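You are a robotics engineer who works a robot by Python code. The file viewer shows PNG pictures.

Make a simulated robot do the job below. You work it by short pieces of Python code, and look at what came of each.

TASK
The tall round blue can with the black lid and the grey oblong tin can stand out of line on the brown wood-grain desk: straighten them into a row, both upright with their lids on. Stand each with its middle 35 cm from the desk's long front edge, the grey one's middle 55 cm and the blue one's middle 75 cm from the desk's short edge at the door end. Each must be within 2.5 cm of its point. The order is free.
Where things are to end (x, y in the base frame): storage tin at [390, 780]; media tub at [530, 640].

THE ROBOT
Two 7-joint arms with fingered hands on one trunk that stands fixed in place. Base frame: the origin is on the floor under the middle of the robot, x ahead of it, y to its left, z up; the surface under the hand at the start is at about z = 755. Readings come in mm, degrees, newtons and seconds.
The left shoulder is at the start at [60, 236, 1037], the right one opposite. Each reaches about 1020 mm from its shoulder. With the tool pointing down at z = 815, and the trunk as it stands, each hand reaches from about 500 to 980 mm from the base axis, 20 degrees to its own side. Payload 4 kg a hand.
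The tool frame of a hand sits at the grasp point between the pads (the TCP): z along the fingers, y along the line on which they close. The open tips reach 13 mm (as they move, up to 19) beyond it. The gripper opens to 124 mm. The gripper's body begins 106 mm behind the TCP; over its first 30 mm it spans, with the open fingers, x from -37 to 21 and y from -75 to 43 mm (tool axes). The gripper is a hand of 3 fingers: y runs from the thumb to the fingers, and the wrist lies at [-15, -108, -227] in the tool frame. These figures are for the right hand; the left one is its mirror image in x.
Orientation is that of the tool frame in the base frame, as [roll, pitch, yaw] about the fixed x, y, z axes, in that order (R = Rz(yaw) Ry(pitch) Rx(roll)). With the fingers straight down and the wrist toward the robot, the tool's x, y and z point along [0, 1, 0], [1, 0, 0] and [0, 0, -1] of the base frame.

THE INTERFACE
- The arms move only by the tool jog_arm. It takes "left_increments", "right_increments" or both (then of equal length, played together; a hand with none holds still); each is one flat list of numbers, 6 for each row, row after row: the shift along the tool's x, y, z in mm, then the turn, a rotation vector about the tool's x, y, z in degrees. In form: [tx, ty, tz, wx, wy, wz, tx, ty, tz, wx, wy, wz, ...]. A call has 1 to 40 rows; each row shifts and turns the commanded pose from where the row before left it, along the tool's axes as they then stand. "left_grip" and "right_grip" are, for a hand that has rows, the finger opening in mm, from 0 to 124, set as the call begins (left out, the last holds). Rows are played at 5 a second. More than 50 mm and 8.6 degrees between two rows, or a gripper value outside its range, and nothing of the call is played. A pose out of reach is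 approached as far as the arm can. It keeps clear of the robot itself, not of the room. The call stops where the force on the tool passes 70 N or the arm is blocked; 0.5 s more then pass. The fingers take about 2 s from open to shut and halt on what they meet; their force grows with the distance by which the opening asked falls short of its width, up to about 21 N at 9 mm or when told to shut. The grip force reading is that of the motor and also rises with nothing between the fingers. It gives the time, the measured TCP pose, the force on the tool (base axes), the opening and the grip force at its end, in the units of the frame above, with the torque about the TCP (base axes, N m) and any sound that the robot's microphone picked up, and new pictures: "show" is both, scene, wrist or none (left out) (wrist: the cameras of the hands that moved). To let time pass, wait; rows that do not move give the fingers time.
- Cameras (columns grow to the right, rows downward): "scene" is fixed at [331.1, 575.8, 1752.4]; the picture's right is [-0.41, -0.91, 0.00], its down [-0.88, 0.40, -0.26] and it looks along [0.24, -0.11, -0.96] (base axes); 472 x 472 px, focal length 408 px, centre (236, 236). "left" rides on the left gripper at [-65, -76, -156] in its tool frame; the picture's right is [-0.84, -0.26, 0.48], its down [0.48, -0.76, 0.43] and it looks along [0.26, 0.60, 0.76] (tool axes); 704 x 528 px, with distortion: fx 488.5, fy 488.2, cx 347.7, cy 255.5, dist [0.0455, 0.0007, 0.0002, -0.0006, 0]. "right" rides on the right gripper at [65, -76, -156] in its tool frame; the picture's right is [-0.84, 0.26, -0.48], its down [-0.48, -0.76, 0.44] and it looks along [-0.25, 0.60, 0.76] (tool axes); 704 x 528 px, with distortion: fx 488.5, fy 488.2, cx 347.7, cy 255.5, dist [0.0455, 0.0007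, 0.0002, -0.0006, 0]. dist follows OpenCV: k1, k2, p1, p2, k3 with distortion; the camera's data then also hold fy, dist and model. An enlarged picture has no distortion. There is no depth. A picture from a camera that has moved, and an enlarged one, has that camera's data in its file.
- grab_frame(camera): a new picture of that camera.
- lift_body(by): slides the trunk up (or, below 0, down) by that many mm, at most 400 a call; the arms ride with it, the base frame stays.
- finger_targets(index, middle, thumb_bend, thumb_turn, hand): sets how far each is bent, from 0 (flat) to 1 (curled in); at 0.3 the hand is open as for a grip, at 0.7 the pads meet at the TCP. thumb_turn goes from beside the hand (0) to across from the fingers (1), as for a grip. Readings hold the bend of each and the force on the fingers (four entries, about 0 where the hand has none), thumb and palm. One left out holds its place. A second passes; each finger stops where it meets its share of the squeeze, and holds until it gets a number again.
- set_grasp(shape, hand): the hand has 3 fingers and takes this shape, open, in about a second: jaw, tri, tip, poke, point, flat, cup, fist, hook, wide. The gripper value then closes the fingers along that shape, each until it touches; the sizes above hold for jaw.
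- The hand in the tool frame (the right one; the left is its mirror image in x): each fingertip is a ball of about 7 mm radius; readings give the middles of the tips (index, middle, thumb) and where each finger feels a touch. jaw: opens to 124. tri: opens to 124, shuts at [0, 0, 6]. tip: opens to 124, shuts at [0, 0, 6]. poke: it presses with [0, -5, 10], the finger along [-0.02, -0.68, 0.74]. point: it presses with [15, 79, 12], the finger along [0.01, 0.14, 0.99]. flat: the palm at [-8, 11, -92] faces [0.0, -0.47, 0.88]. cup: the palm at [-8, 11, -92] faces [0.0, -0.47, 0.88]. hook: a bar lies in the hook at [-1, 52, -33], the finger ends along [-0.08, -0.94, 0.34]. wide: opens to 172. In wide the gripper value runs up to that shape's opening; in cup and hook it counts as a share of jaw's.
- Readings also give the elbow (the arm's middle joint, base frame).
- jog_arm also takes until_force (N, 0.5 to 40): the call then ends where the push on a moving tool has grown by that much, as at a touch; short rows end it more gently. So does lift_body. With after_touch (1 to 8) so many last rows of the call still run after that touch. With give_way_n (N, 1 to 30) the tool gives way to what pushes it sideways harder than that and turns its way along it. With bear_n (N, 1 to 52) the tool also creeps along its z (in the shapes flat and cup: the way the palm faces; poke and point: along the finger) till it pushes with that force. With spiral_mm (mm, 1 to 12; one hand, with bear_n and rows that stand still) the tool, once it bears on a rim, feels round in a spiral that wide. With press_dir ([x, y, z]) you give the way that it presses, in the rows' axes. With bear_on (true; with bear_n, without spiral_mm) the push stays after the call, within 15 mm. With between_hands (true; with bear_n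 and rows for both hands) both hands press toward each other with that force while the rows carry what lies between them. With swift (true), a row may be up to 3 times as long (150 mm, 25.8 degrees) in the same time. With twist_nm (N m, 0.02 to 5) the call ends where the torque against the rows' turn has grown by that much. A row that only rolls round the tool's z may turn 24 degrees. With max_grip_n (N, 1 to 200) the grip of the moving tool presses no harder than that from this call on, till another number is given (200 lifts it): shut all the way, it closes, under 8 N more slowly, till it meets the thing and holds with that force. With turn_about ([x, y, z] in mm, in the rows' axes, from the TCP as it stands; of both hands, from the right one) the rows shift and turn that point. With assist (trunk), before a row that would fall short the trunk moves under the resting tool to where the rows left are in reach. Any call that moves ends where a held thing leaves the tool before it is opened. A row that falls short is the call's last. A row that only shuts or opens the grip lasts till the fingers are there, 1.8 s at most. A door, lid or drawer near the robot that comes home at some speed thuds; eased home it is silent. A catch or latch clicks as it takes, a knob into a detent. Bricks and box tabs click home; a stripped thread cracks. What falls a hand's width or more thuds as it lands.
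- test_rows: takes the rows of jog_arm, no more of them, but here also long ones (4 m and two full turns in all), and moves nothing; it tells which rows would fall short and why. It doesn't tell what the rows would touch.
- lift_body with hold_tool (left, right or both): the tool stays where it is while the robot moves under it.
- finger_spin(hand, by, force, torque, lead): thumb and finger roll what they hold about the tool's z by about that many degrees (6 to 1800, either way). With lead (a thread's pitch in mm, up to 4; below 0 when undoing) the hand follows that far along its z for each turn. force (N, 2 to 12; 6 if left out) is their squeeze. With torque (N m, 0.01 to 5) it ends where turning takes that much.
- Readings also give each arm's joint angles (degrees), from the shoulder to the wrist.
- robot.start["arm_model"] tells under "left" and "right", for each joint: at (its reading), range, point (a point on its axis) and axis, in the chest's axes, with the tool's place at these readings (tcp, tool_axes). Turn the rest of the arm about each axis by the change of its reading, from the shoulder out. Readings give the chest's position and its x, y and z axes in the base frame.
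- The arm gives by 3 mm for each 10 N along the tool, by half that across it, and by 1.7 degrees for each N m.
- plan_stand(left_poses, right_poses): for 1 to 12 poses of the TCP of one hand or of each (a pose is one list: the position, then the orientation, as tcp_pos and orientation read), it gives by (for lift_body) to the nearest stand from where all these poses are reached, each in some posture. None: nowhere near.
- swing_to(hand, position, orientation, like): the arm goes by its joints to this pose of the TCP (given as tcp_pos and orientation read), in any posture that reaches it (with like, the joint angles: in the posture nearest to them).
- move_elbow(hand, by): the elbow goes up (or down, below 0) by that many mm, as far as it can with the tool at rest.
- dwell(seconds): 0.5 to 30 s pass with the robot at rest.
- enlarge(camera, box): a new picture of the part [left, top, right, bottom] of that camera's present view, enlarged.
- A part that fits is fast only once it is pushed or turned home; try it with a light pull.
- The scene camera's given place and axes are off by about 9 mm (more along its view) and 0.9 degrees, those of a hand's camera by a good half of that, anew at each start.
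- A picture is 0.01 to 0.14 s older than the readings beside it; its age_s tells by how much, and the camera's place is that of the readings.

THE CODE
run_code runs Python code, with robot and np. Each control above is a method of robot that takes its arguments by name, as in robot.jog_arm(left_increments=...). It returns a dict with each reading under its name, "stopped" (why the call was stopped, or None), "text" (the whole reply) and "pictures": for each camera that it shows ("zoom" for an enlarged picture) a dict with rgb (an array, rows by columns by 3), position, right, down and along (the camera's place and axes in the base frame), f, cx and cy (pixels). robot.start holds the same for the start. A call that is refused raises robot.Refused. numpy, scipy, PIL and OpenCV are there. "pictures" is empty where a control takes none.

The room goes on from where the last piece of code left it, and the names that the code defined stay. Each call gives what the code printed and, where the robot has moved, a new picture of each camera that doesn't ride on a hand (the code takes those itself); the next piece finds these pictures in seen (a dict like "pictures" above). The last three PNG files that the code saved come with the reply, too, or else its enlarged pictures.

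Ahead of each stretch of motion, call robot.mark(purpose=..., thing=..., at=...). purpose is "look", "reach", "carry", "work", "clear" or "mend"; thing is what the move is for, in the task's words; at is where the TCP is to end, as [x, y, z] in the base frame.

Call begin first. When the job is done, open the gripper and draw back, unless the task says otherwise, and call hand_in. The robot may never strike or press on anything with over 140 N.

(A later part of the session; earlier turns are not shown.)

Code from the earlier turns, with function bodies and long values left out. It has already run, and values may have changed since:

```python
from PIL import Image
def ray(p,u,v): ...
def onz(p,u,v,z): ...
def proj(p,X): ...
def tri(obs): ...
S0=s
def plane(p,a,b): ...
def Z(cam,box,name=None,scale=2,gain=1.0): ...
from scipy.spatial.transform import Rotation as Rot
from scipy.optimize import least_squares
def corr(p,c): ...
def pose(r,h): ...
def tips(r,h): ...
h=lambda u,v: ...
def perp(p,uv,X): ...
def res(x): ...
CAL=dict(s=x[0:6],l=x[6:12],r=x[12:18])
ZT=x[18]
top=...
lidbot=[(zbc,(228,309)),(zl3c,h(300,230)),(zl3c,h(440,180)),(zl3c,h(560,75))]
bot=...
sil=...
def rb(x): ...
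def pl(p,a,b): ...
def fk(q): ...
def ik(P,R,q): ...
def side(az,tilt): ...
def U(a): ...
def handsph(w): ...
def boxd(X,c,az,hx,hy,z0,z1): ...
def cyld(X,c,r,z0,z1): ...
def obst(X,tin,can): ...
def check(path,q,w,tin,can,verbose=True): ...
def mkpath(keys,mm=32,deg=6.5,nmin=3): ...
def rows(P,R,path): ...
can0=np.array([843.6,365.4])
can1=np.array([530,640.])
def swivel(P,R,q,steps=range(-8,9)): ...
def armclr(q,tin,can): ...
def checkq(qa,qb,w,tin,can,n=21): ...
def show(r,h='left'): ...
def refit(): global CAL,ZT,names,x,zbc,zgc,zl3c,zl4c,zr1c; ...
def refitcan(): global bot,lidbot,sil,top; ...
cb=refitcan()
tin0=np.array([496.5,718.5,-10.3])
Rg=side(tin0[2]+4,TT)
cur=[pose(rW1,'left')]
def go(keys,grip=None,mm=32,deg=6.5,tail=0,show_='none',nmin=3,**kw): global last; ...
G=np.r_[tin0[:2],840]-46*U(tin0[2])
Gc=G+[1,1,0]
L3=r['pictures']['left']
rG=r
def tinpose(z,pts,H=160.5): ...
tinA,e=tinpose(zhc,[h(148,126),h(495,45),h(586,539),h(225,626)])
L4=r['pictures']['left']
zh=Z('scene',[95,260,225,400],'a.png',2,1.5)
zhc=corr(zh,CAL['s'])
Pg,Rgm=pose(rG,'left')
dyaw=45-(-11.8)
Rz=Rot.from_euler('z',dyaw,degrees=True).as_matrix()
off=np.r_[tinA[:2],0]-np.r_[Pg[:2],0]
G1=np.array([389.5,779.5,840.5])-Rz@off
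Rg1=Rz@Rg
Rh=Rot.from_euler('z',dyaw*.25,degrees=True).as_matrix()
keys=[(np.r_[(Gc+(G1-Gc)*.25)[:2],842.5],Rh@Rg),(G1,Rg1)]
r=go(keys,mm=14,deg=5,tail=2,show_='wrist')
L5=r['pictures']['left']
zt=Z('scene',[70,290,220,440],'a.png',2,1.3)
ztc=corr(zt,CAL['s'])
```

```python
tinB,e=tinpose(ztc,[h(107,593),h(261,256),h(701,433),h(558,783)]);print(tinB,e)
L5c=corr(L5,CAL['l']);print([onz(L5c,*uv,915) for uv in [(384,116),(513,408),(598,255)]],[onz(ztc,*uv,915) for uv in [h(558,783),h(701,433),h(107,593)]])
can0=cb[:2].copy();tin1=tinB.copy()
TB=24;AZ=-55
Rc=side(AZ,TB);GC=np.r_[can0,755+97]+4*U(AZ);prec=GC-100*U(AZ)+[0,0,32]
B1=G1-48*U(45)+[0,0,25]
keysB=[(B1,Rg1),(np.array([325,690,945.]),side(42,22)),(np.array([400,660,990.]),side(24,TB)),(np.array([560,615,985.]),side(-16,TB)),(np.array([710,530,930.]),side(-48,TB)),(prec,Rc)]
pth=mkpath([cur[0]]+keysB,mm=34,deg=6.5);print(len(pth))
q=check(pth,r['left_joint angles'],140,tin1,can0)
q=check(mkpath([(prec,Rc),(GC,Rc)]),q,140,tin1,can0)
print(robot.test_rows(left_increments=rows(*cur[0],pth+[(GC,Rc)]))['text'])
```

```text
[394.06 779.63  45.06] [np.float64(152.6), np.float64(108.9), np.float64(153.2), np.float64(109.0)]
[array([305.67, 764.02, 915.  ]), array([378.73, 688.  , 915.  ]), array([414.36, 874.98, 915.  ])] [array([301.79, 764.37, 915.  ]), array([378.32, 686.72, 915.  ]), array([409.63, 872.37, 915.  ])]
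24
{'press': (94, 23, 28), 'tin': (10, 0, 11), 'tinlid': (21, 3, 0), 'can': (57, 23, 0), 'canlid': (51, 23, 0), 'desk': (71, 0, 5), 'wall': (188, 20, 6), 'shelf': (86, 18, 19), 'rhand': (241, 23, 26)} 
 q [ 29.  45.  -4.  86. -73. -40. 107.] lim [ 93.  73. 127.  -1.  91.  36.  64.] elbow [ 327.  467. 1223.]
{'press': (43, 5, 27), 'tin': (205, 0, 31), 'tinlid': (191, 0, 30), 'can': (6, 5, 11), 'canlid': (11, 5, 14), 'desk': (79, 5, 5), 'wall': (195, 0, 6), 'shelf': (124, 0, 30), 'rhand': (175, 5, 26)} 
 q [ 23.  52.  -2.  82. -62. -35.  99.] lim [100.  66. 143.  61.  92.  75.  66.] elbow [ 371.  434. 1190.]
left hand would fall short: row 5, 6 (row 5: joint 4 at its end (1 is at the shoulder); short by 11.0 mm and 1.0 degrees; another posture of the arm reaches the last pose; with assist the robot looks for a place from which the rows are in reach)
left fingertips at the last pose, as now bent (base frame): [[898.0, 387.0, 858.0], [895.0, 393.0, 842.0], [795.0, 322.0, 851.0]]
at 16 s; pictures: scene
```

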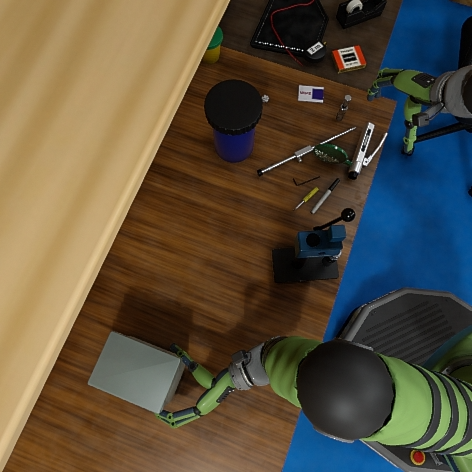

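```python
B1=G1-36*U(45)+[0,0,28]
keysB=[(B1,Rg1),(np.array([338,718,935.]),side(46,21)),(np.array([385,700,975.]),side(34,TB)),(np.array([470,665,985.]),side(10,TB)),(np.array([590,610,975.]),side(-22,TB)),(np.array([710,530,930.]),side(-48,TB)),(prec,Rc)]
pth=mkpath([cur[0]]+keysB,mm=34,deg=6.5);print(len(pth))
q=check(pth,r['left_joint angles'],140,tin1,can0)
q=check(pth[3:],r['left_joint angles'],140,tin1,can0)
print(robot.test_rows(left_increments=rows(*cur[0],pth+[(GC,Rc)]))['text'])
q=check(mkpath([(prec,Rc),(GC,Rc)]),q,140,tin1,can0)
AZ1=20;Rc1=side(AZ1,TB);GC1=np.r_[can1,755+97]+4*U(AZ1)
p7=mkpath([(GC,Rc),(GC+[-6,8,28],Rc),(np.array([735,515,885.]),side(-44,TB)),(np.array([615,615,885.]),side(-12,TB)),(GC1+[0,0,16],Rc1),(GC1,Rc1)]);q=check(p7,q,106,tin1,None)
p8=mkpath([(GC1,Rc1),(GC1-85*U(AZ1)+[0,0,20],Rc1)]);q=check(p8,q,135,tin1,can1)
```

```text
24
{'press': (95, 23, 28), 'tin': (10, 0, 11), 'tinlid': (14, 3, 5), 'can': (57, 23, 0), 'canlid': (51, 23, 0), 'desk': (73, 0, 5), 'wall': (189, 20, 6), 'shelf': (86, 18, 19), 'rhand': (244, 23, 26)} 
 q [ 30.  45.  -3.  86. -73. -39. 107.] lim [ 91.  73. 128.   5.  91.  37.  65.] elbow [ 325.  471. 1221.]
{'press': (95, 20, 28), 'tin': (30, 0, 5), 'tinlid': (14, 0, 5), 'can': (57, 20, 0), 'canlid': (51, 20, 0), 'desk': (111, 20, 5), 'wall': (189, 17, 6), 'shelf': (86, 15, 19), 'rhand': (243, 20, 26)} 
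 q [ 30.  45.  -3.  86. -73. -39. 107.] lim [ 91.  73. 127.   5.  91.  43.  65.] elbow [ 325.  471. 1222.]
every row is in reach
left fingertips at the last pose, as now bent (base frame): [[898.0, 387.0, 858.0], [895.0, 393.0, 842.0], [795.0, 322.0, 851.0]]
{'press': (43, 5, 27), 'tin': (204, 0, 30), 'tinlid': (190, 0, 30), 'can': (6, 5, 11), 'canlid': (11, 5, 14), 'desk': (79, 5, 5), 'wall': (195, 0, 6), 'shelf': (124, 0, 30), 'rhand': (177, 5, 26)} 
 q [ 24.  52.  -1.  82. -62. -34.  98.] lim [ 99.  66. 144.  61.  92.  76.  66.] elbow [ 369.  438. 1188.]
{'press': (48, 0, 28), 'tin': (56, 17, 7), 'tinlid': (52, 16, 9), 'desk': (79, 18, 5), 'wall': (199, 6, 7), 'shelf': (133, 9, 19), 'rhand': (178, 0, 27)} 
 q [ 26.  33. -15. 129.  24. -68.  65.] lim [ 94.  67. 131.  17. 100.  47.  71.] elbow [ 276.  454. 1292.]
{'press': (72, 0, 32), 'tin': (21, 3, 7), 'tinlid': (16, 4, 2), 'can': (8, 0, 11), 'canlid': (15, 0, 14), 'desk': (81, 0, 5), 'wall': (287, 0, 0), 'shelf': (231, 0, 19), 'rhand': (261, 0, 28)} 
 q [ 28.  26. -17. 143.  18. -75.  68.] lim [101.  86. 130.   4. 141.  40. 104.] elbow [ 238.  454. 1320.]
at 16 s; pictures: scene
```

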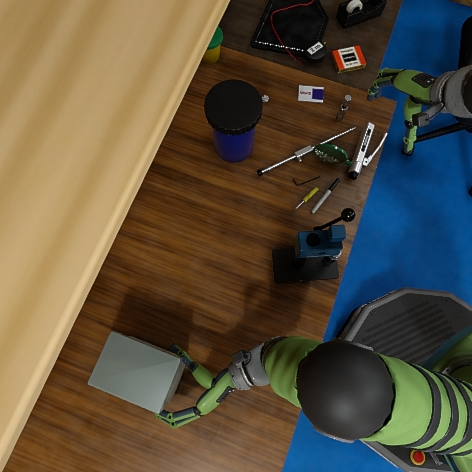

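```python
robot.mark(purpose='clear',thing='grey oblong tin can',at=[float(v) for v in B1.round()])
r=robot.jog_arm(left_increments=[0.]*6,left_grip=144);show(r)
robot.mark(purpose='reach',thing='tall round blue can',at=[float(v) for v in GC.round()])
r=go(keysB,mm=34,deg=6.5,show_='wrist')
L6=r['pictures']['left'];Image.fromarray(L6['rgb']).resize((1408,1056),Image.LANCZOS).save('b.png')
zh=Z('scene',[150,60,320,260],'a.png',2,1.3);zhc=corr(zh,CAL['s'])
rP=r
```

```text
t 17.6 stopped None
  tcp_pos [357.4, 742.9, 841.2]
  orientation [179.7, 70.0, -129.9]
  contact_force [-0.3, 0.5, 0.7]
  ft_torque [0.01, 0.0, -0.04]
  gripper_width 143.7
  grip_force 0.0
  finger forces [0.0, 0.1, 0.0, 0.0, 0.0, 0.0]
  fingertips [[-7.5, 79.5, -1.1], [8.7, 79.4, -0.8], [-1.2, -77.0, -1.3]]
  joint angles [35.5, 33.6, -17.4, 132.1, 40.5, -76.3, 74.6]
  elbow [256.1, 485.9, 1276.1]
  chest [2.1, 0.5, 1038.0] []
t 23.0 stopped None
  tcp_pos [790.3, 441.6, 886.1]
  orientation [-178.7, 66.1, 126.1]
  contact_force [0.0, 0.1, -0.7]
  ft_torque [-0.03, -0.01, 0.0]
  gripper_width 144.2
  grip_force 0.0
  finger forces [0.1, 0.1, 0.1, 0.1, 0.0, 0.1]
  fingertips [[-7.5, 79.5, -1.1], [8.7, 79.4, -0.8], [-1.5, -75.8, -2.4]]
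  joint angles [30.4, 44.3, -2.3, 86.7, -73.5, -38.8, 107.0]
  elbow [323.5, 468.6, 1225.7]
  chest [2.6, 0.4, 1038.0] []
  err [-0.04 -2.35  2.1 ] [-0.39  0.37 -0.09]
at 23 s; pictures: scene, b.png, a.png
```

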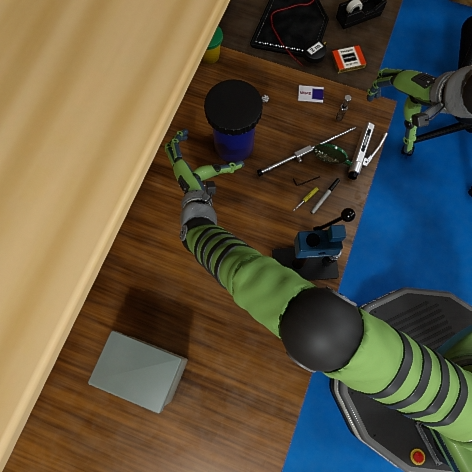

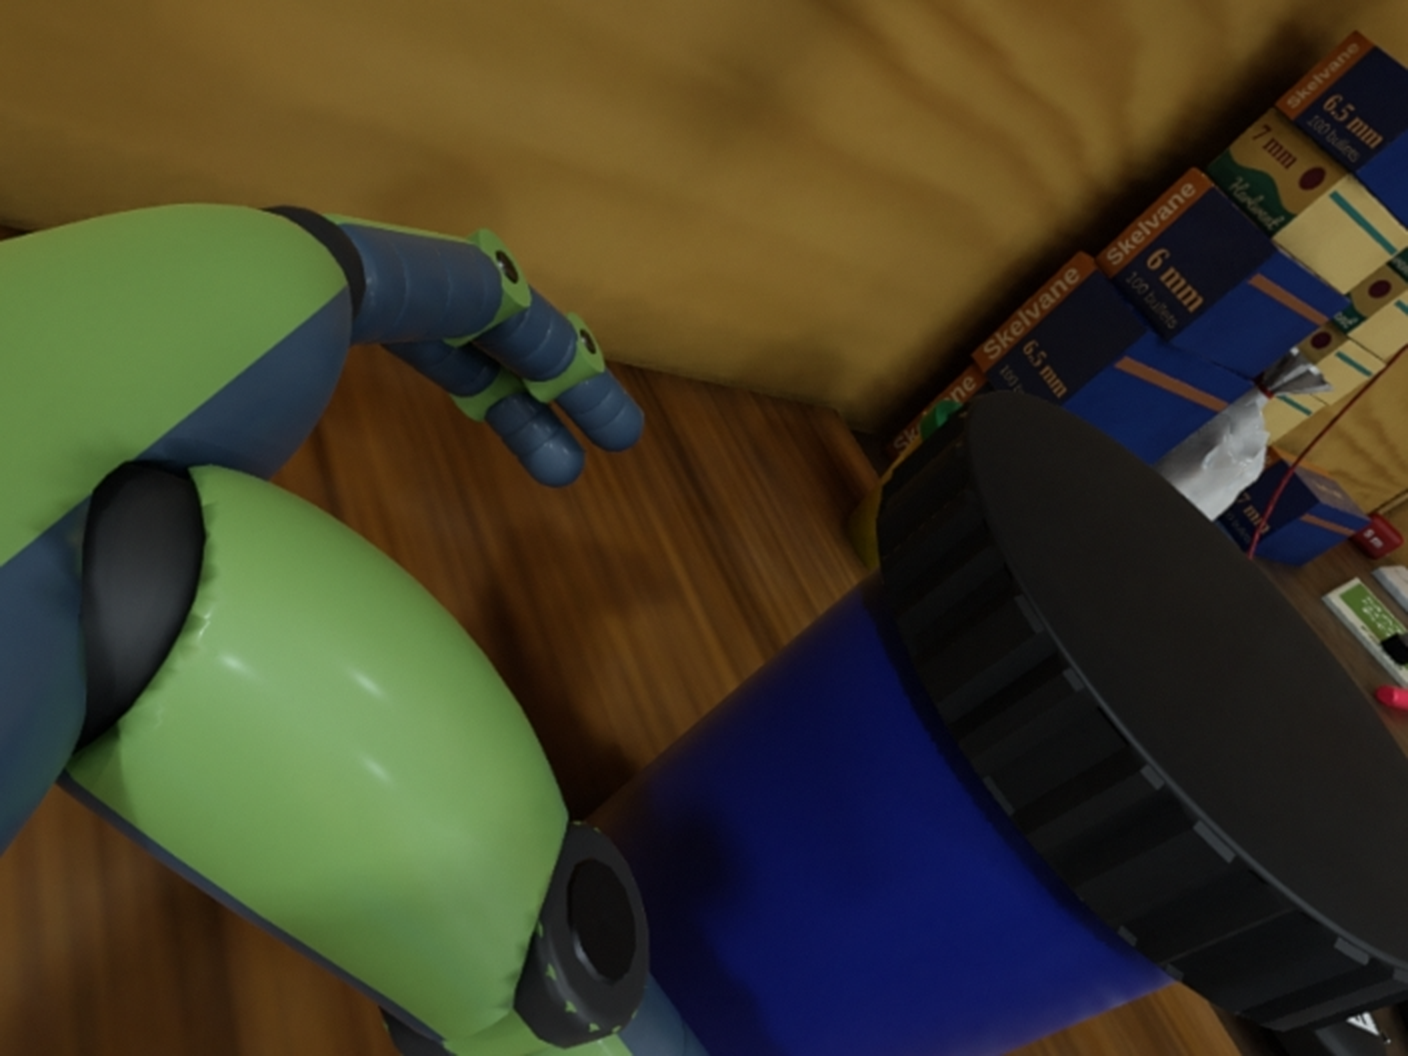

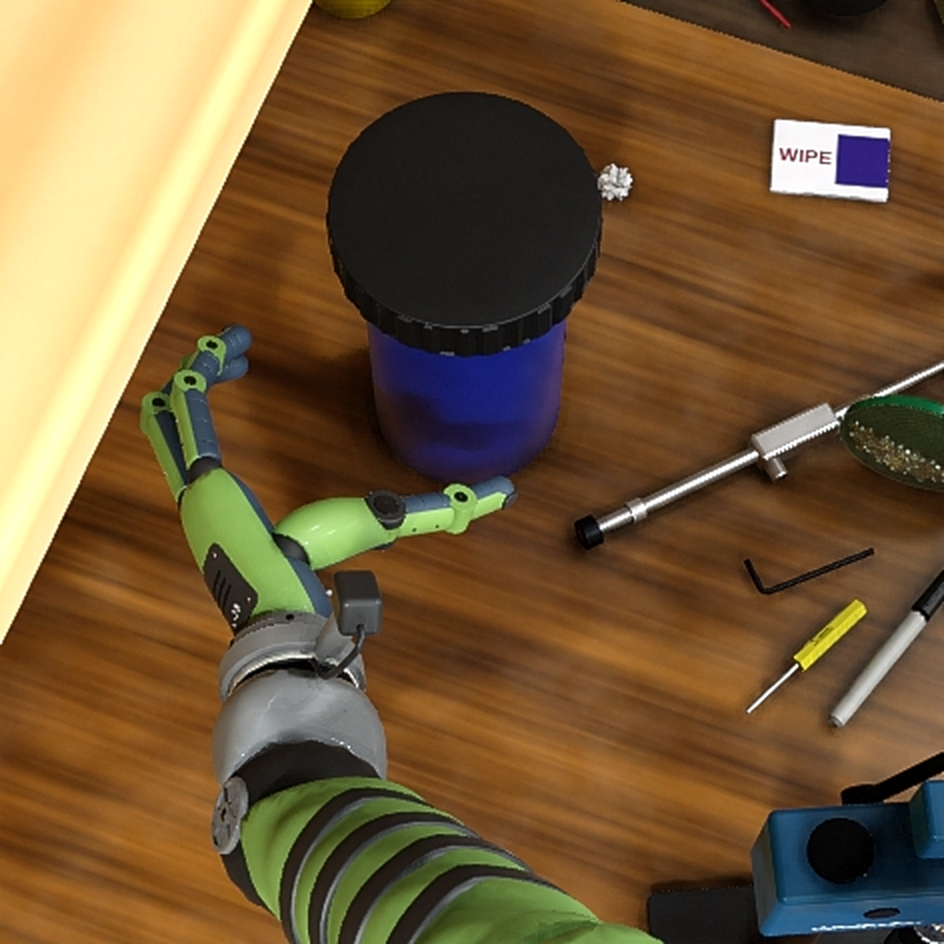

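```python
L6c=corr(L6,CAL['l'])
print(proj(zhc,tips(rP,'left'))*2)
top+=[(L6c,h(*uv)) for uv in [(972,410),(1025,590),(1150,755),(1340,930),(1100,425),(1300,610)]]
lidbot+=[(L6c,h(*uv)) for uv in [(882,580),(1010,815),(1125,940),(1260,1027)]]
sil+=[(L6c,h(*uv)) for uv in [(875,575),(750,678),(610,800),(1165,985),(1010,1052)]]
sb=least_squares(rb,cb);print(sb.x,sb.fun)
sv=(top,lidbot,sil,bot)
top,lidbot,sil,bot=top[-6:],lidbot[-4:],sil[-5:],[]
s2=least_squares(lambda c:rb(np.r_[c[:3],cb[3:]]),cb[:3]);print(s2.x,s2.fun)
top,lidbot,sil,bot=sv
```

```text
[[239.43 339.7 ]
 [236.8  364.61]
 [499.44 490.96]]
[844.99 365.37 195.01  66.69  51.59  53.02  24.94] [-0.95 -0.44 -1.44 -0.51 -0.42  0.63 -1.13  1.39  0.26  0.21 -0.36  1.49  0.19 -0.2   1.21  0.73 -0.63 -0.04  1.2  -1.43  0.53 -0.08  0.   -0.22
  0.29  0.47 -0.57 -0.15  0.13  0.18  0.11 -0.34 -0.13 -0.01  0.6   0.25  0.2  -0.47  0.1  -0.87 -0.09  0.85  1.52 -0.89 -0.03 -0.17 -0.66 -0.33]
[843.22 366.71 195.69] [-0.45  1.48  0.22 -0.16  0.96  0.49  0.73  0.28  0.31 -0.07 -1.68 -0.82 -0.97 -1.32 -1.  ]
at 23 s; pictures: none, as the robot has not moved
```

```python
can0=np.array([844.3,366.0])
GC=np.r_[can0,755+97]+4*U(AZ)
GCc=GC+[-0.5,1.2,-1.5]
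r=go([(GCc,Rc)],mm=24)
r=robot.jog_arm(left_increments=[0.]*6,left_grip=88,show='wrist');show(r);rC=r
L7=r['pictures']['left'];Image.fromarray(L7['rgb']).save('b.png')
zh=Z('scene',[170,65,300,195],'a.png',2,1.3);zhc=corr(zh,CAL['s'])
```

```text
t 24.9 stopped None
  tcp_pos [847.3, 365.6, 851.4]
  orientation [-178.6, 66.0, 126.5]
  contact_force [-0.3, 0.9, 0.1]
  ft_torque [-0.02, -0.01, -0.01]
  gripper_width 144.2
  grip_force 0.1
  finger forces [0.0, 0.1, 0.0, 0.0, 0.0, 0.1]
  fingertips [[-7.5, 79.5, -1.1], [8.7, 79.4, -0.8], [-1.5, -75.8, -2.4]]
  joint angles [23.8, 51.8, -1.3, 82.2, -62.4, -34.3, 99.0]
  elbow [366.0, 438.9, 1192.7]
  chest [2.4, 0.5, 1035.7] []
  err [1.21 1.68 0.9 ] [-0.33  0.46  0.22]
t 26.5 stopped None
  tcp_pos [847.6, 365.4, 851.5]
  orientation [-178.3, 66.0, 126.7]
  contact_force [1.2, 0.2, 0.7]
  ft_torque [0.02, 0.0, 0.01]
  gripper_width 96.6
  grip_force 20.5
  finger forces [13.6, 8.0, 0.1, 0.0, 22.6, 0.0]
  fingertips [[-8.2, 56.4, 5.7], [8.7, 55.6, 4.5], [0.4, -61.8, 4.7]]
  joint angles [23.7, 51.8, -1.3, 82.2, -62.3, -34.3, 98.9]
  elbow [369.1, 439.4, 1191.9]
  chest [2.4, 0.5, 1035.7] [('left_touch', [[-7.9, 51.5, 4.5], [9.0, 52.4, 5.2], [-1.3, -52.5, -12.1]])]
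at 27 s; pictures: scene, b.png, a.png
```

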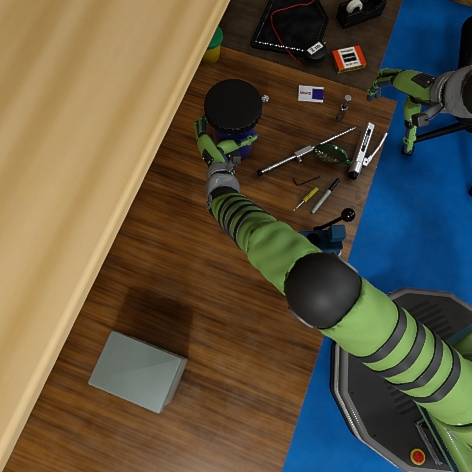

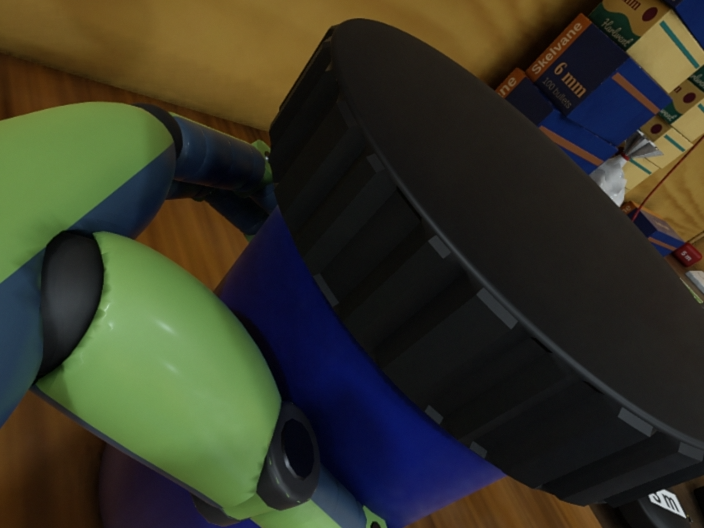

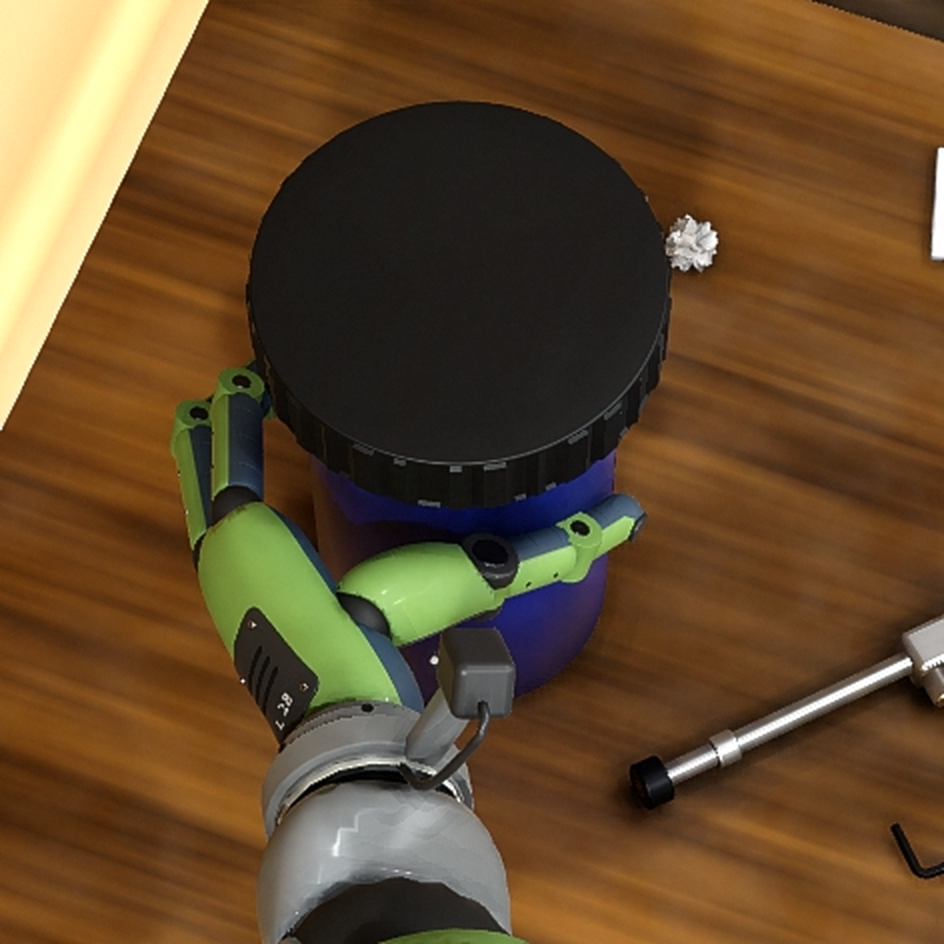

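```python
def circ(z,pts,zz):
    P=np.array([onz(z,*uv,zz)[:2] for uv in pts]);s_=least_squares(lambda c:np.linalg.norm(P-c[:2],axis=1)-c[2],np.r_[P.mean(0),66]);return s_.x
canA=circ(zhc,[h(250,285),h(668,285),h(460,101),h(460,461),h(310,408),h(610,406)],ZT+194);print(canA)
robot.mark(purpose='carry',thing='tall round blue can',at=[533,641,852])
r=go([(GCc+[-2,3,24],Rc)],mm=14,tail=2,show_='wrist');print(r['left_mean force'])
L8=r['pictures']['left'];Image.fromarray(L8['rgb']).save('b.png')
zh=Z('scene',[170,65,300,195],'a.png',2,1.3);zhc=corr(zh,CAL['s'])
```

```text
[846.94 364.81  65.57]
t 27.9 stopped None
  tcp_pos [844.0, 366.8, 875.5]
  orientation [-178.3, 66.0, 126.7]
  contact_force [-0.6, -0.6, -2.0]
  ft_torque [-0.04, 0.03, 0.04]
  gripper_width 97.4
  grip_force 21.3
  finger forces [14.3, 7.8, 0.0, 0.1, 23.4, 0.0]
  fingertips [[-8.2, 56.4, 5.7], [8.7, 55.6, 4.5], [0.9, -61.2, 4.9]]
  joint angles [23.5, 49.1, -0.9, 83.4, -63.9, -33.1, 100.9]
  elbow [359.2, 433.7, 1208.1]
  chest [2.5, 0.6, 1035.7] [('left_touch', [[-7.6, 51.7, 5.9], [9.0, 52.1, 6.5], [-0.7, -52.1, -10.6]])]
  err [-0.09 -0.12  1.  ] [-0.4   0.56  0.15]
[-0.15, -0.44, -2.04]
at 28 s; pictures: scene, b.png, a.png
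```

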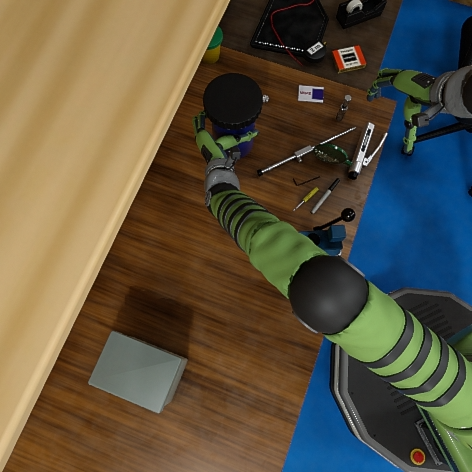

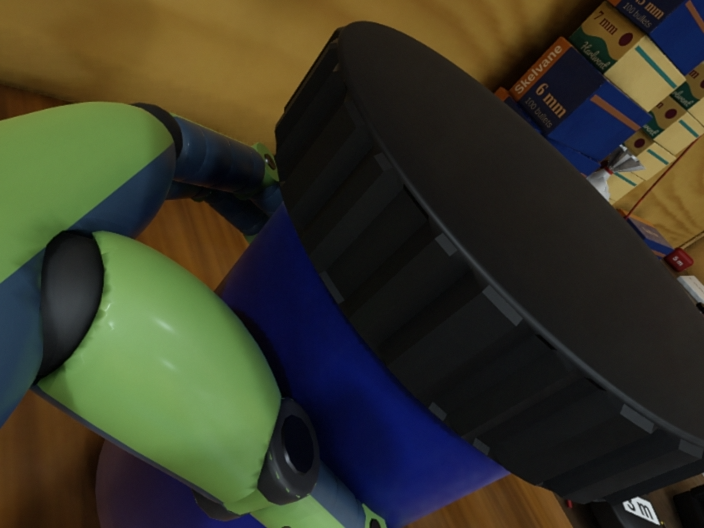

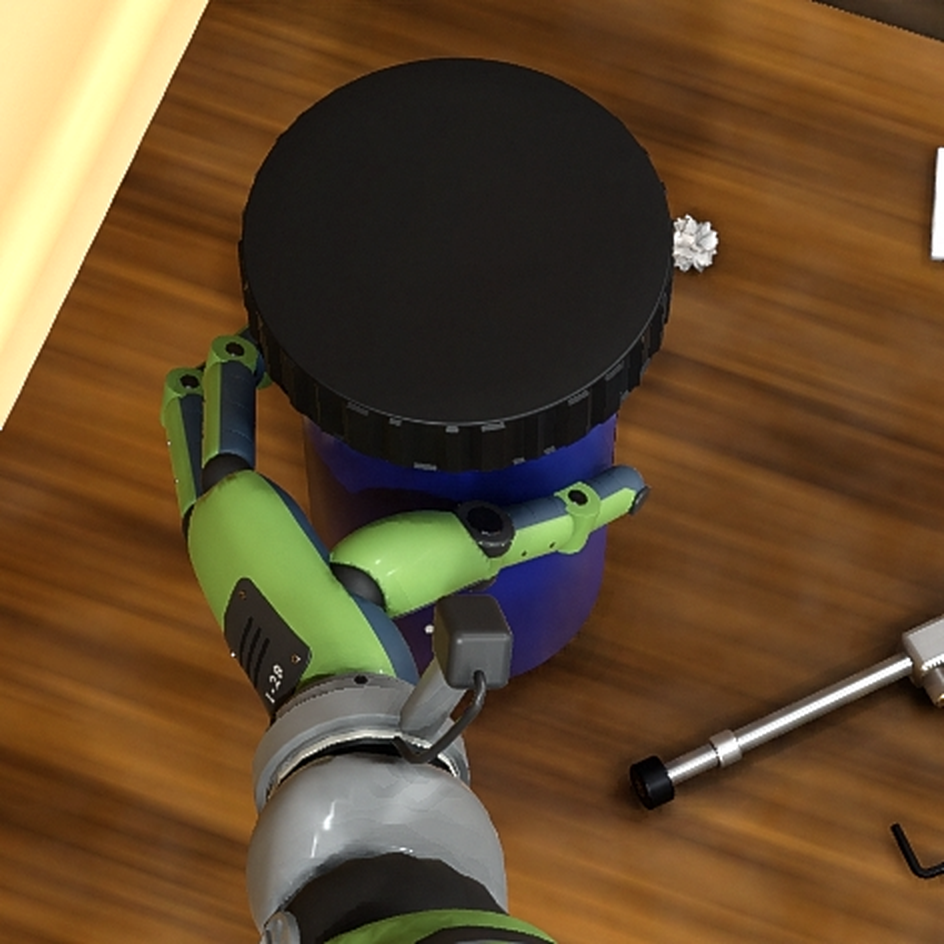

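```python
AZ1=22;Rc1=side(AZ1,TB);GC1=np.array([531.,640.,850.])
keys=[(np.array([790,455,884.]),side(-52,TB)),(np.array([715,540,885.]),side(-40,TB)),(np.array([615,615,882.]),side(-12,TB)),(GC1+[0,0,12],Rc1)]
pth=mkpath([cur[0]]+keys,mm=28,deg=5.5);q=check(pth,r['left_joint angles'],106,tin1,None)
t=robot.test_rows(left_increments=rows(*cur[0],pth));print(t['text'])
assert 'every row is in reach' in t['text']
r=go(keys,mm=28,deg=5.5,show_='wrist')
L9=r['pictures']['left'];Image.fromarray(L9['rgb']).save('b.png')
zh=Z('scene',[80,210,290,420],'a.png',2,1.3);zhc=corr(zh,CAL['s'])
```

```text
{'press': (57, 0, 28), 'tin': (56, 21, 7), 'tinlid': (54, 21, 7), 'desk': (89, 21, 5), 'wall': (195, 6, 7), 'shelf': (126, 4, 30), 'rhand': (184, 0, 27)} 
 q [ 25.  31. -15. 130.  27. -68.  63.] lim [ 93.  69. 131.  17.  95.  47.  68.] elbow [ 272.  449. 1300.]
every row is in reach
left fingertips at the last pose, as now bent (base frame): [[517.0, 695.0, 868.0], [511.0, 692.0, 852.0], [558.0, 585.0, 860.0]]
t 33.8 stopped None
  tcp_pos [529.6, 639.6, 861.5]
  orientation [-179.8, 65.5, -157.9]
  contact_force [0.4, -1.0, -1.4]
  ft_torque [0.03, -0.02, 0.01]
  gripper_width 95.1
  grip_force 17.7
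  finger forces [10.9, 5.2, 0.0, 0.0, 16.8, 0.0]
  fingertips [[-8.4, 53.7, 4.5], [9.1, 54.0, 5.4], [0.2, -61.7, 4.3]]
  joint angles [24.9, 30.7, -14.8, 130.3, 27.3, -67.5, 63.1]
  elbow [267.3, 447.9, 1302.3]
  chest [2.3, 1.6, 1036.3] [('left_touch', [[-8.1, 49.4, 5.6], [9.0, 50.0, 6.3], [-0.8, -54.1, -12.4]])]
  err [-1.4 -0.4 -0.5] [-0.26  0.43 -0.08]
at 34 s; pictures: scene, b.png, a.png
```

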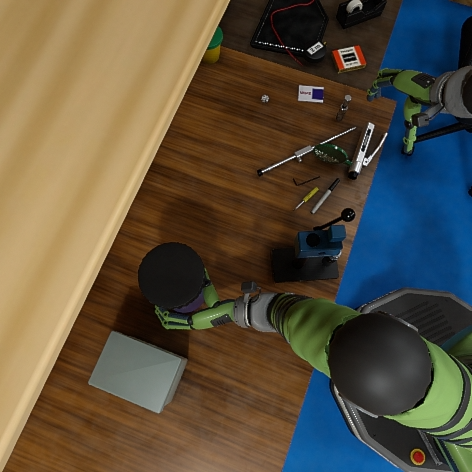

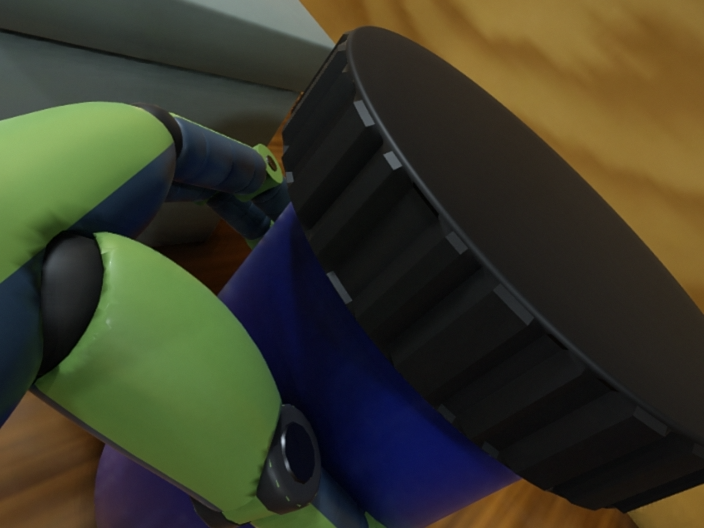

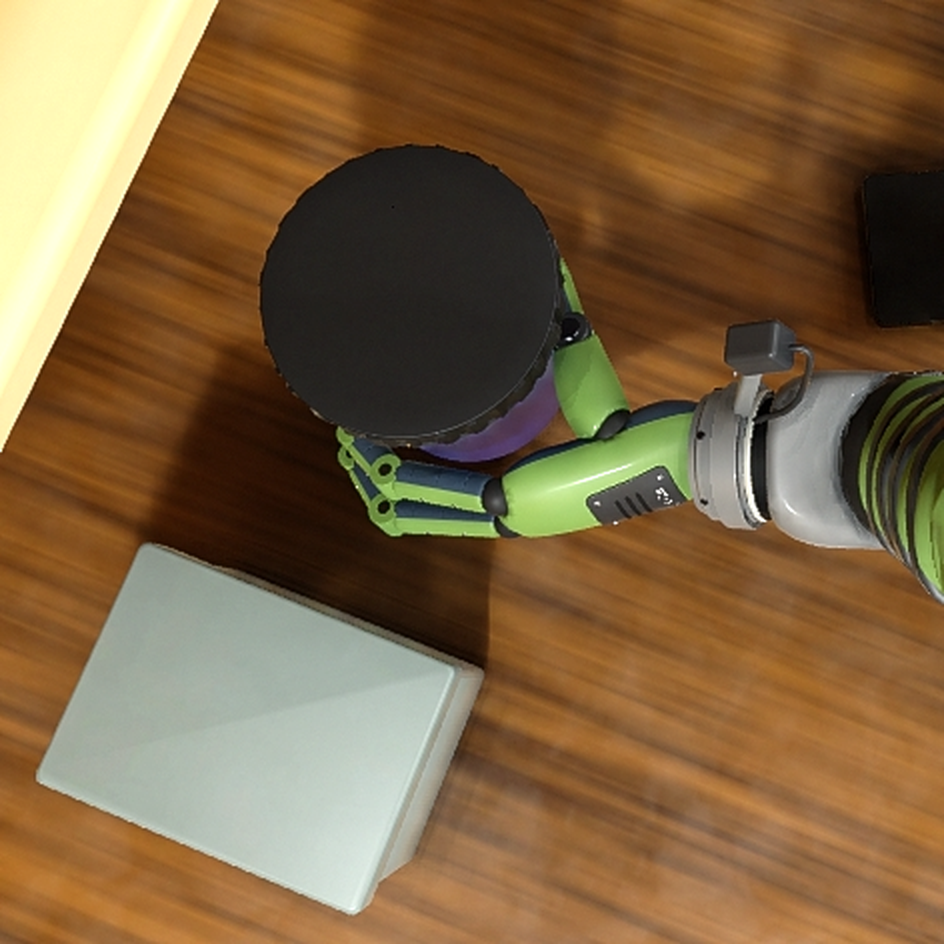

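```python
print(circ(zhc,[h(262,292),h(557,292),h(410,146),h(410,437),h(305,395),h(515,395)],ZT+204))
r=go([(GC1+[0,0,-3],Rc1)],mm=4,until_force=4.5,show_='wrist');print(r['text'][:400])
L10=r['pictures']['left'];Image.fromarray(L10['rgb']).save('b.png')
zh=Z('scene',[110,220,240,350],'a.png',2,1.3);zhc=corr(zh,CAL['s'])
```

```text
[533.67 638.89  65.39]
t 35.6 stopped stopped in row 6 (left hand): the force on the tool changed by as much as was asked; the commanded pose now lies on the row's line, as far along as the tool got
  tcp_pos [531.8, 640.0, 851.6]
  orientation [179.6, 65.6, -158.5]
  contact_force [0.7, 0.9, -0.6]
  ft_torque [0.12, 0.03, 0.03]
  gripper_width 95.2
  grip_force 18.0
  finger forces [9.6, 4.9, 0.0, 0.0, 15.1, 0.0]
  fingertips [[-8.3, 53.6, 5.3], [9.1, 54.0, 5.4], [0.1, -62.4, 4.2]]
  joint angles [25.3, 32.5, -14.7, 129.7, 26.9, -68.5, 64.0]
  elbow [280.2, 450.6, 1294.0]
  chest [2.2, 1.5, 1036.3] [('left_touch', [[-9.6, 48.8, 6.5], [9.0, 49.2, 5.3], [-1.0, -54.0, -12.3]])]
  err [0.8 0.  4.6] [ 0.    0.43 -0.14]
t: 35.6
left_tcp_pos: [531.8, 640.0, 851.6]
left_orientation: [179.6, 65.6, -158.5]
left_contact_force: [0.7, 0.9, -0.6]
left_ft_torque: [0.12, 0.03, 0.03]
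left_gripper_width: 95.2
left_grip_force: 18.0
left_shape: wide
left_bend: [0.4, 0.4, 0.38, 0.98]
left_finger forces: [9.6, 4.9, 0.0, 0.0, 15.1, 0.0]
left_fingertips: [[-8.3, 53.6, 5.3], [9.1, 54.0, 5.4], [0.1, -62.4, 4.2]]
left_touch: [[-9.6,
at 36 s; pictures: scene, b.png, a.png
```

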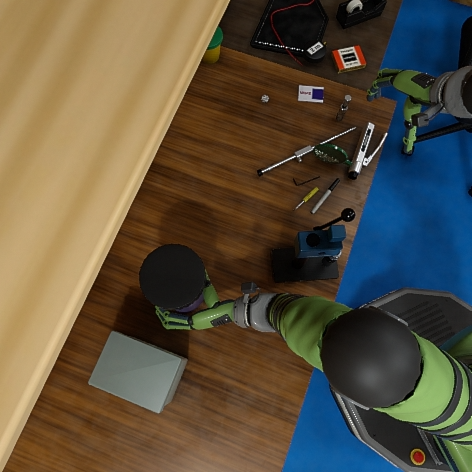

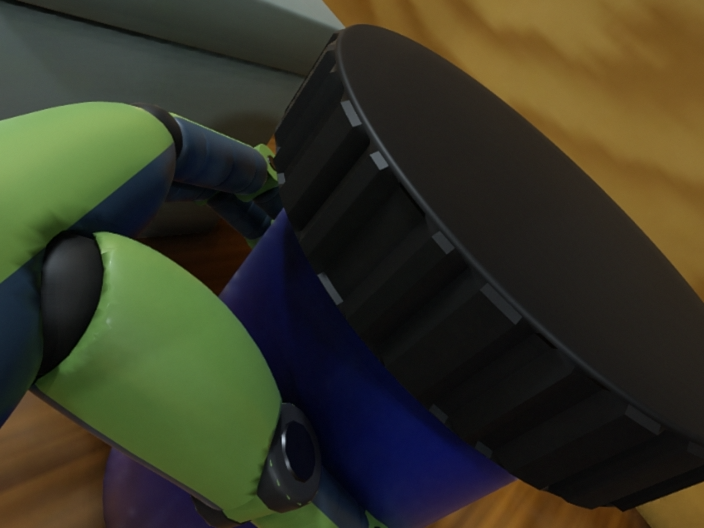

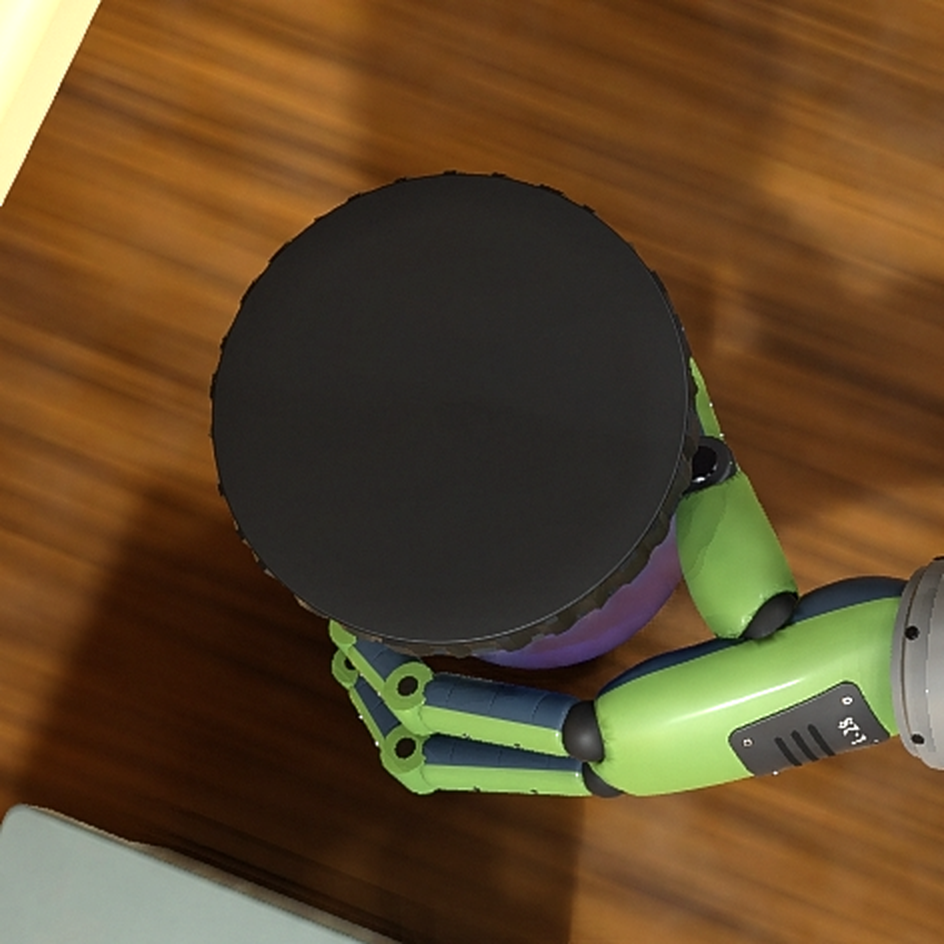

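```python
canB=circ(zhc,[h(214,410),h(686,410),h(450,174),h(450,641),h(285,576),h(618,574)],ZT+194);print(canB)
Pn=cur[0][0]
keys=[(Pn-50*U(24)+[0,0,12],side(22,25)),(Pn-84*U(30)+[0,0,45],side(22,31)),(Pn-96*U(34)+[0,0,165],side(22,52))]
pth=mkpath([cur[0]]+keys,mm=24,deg=5);q=check(pth,r['left_joint angles'],136,tin1,canB[:2])
t=robot.test_rows(left_increments=rows(*cur[0],pth));print(t['text'])
```

```text
[532.96 638.98  65.58]
{'press': (64, 0, 32), 'tin': (31, 3, 7), 'tinlid': (27, 3, 7), 'can': (8, 0, 11), 'canlid': (17, 0, 14), 'desk': (79, 0, 5), 'wall': (290, 0, 0), 'shelf': (147, 11, 0), 'rhand': (223, 9, 32)} 
 q [ 12.  -6. -12. 133.  83. -49. -11.] lim [103.  78. 131.   3.  81.  43. 107.] elbow [  57.  380. 1409.]
every row is in reach
left fingertips at the last pose, as now bent (base frame): [[439.0, 640.0, 1016.0], [427.0, 635.0, 1006.0], [477.0, 529.0, 1013.0]]
at 36 s; pictures: scene
```

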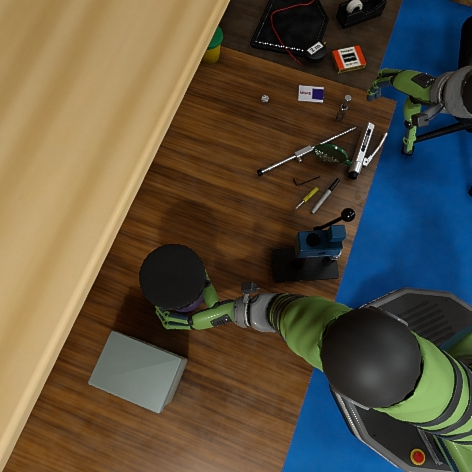

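```python
robot.mark(purpose='clear',thing='tall round blue can',at=[float(v) for v in keys[-1][0].round()])
r=robot.jog_arm(left_increments=[0.]*6,left_grip=138);show(r)
r=go(keys,mm=24,deg=5,show_='wrist')
L11=r['pictures']['left'];Image.fromarray(L11['rgb']).save('b.png')
zh=Z('scene',[70,220,280,430],'a.png',2,1.3);zhc=corr(zh,CAL['s'])
Sf=robot.grab_frame(camera='scene')['pictures']['scene']
Image.fromarray(np.hstack([S0['rgb'],Sf['rgb']])).resize((1888,944),Image.LANCZOS).save('c.png')
```

```text
t 37.1 stopped None
  tcp_pos [531.4, 640.3, 851.1]
  orientation [-179.7, 65.5, -157.9]
  contact_force [-0.2, -0.3, 0.0]
  ft_torque [-0.01, 0.01, 0.04]
  gripper_width 141.2
  grip_force 0.1
  finger forces [0.0, 0.0, 0.0, 0.0, 0.0, 0.0]
  fingertips [[-8.3, 75.9, 1.1], [9.1, 76.4, 1.4], [0.3, -77.0, -1.4]]
  joint angles [25.4, 32.4, -14.7, 129.7, 26.8, -68.3, 64.1]
  elbow [277.8, 452.4, 1296.5]
  chest [2.2, 1.5, 1036.4] []
t 40.6 stopped None
  tcp_pos [452.5, 588.1, 1019.0]
  orientation [-179.7, 38.5, -157.5]
  contact_force [-0.1, -0.5, 0.0]
  ft_torque [0.02, 0.0, -0.01]
  gripper_width 140.8
  grip_force 0.1
  finger forces [0.1, 0.0, 0.1, 0.1, 0.1, 0.1]
  fingertips [[-8.3, 75.9, 1.1], [9.1, 76.4, 1.4], [0.3, -77.0, -1.4]]
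  joint angles [12.1, -6.3, -11.4, 132.9, 83.2, -49.3, -10.9]
  elbow [54.3, 378.3, 1409.3]
  chest [0.8, 1.3, 1036.4] []
  err [0.29 1.78 2.4 ] [-0.03 -0.55  0.31]
at 41 s; pictures: scene, b.png, a.png, c.png
```

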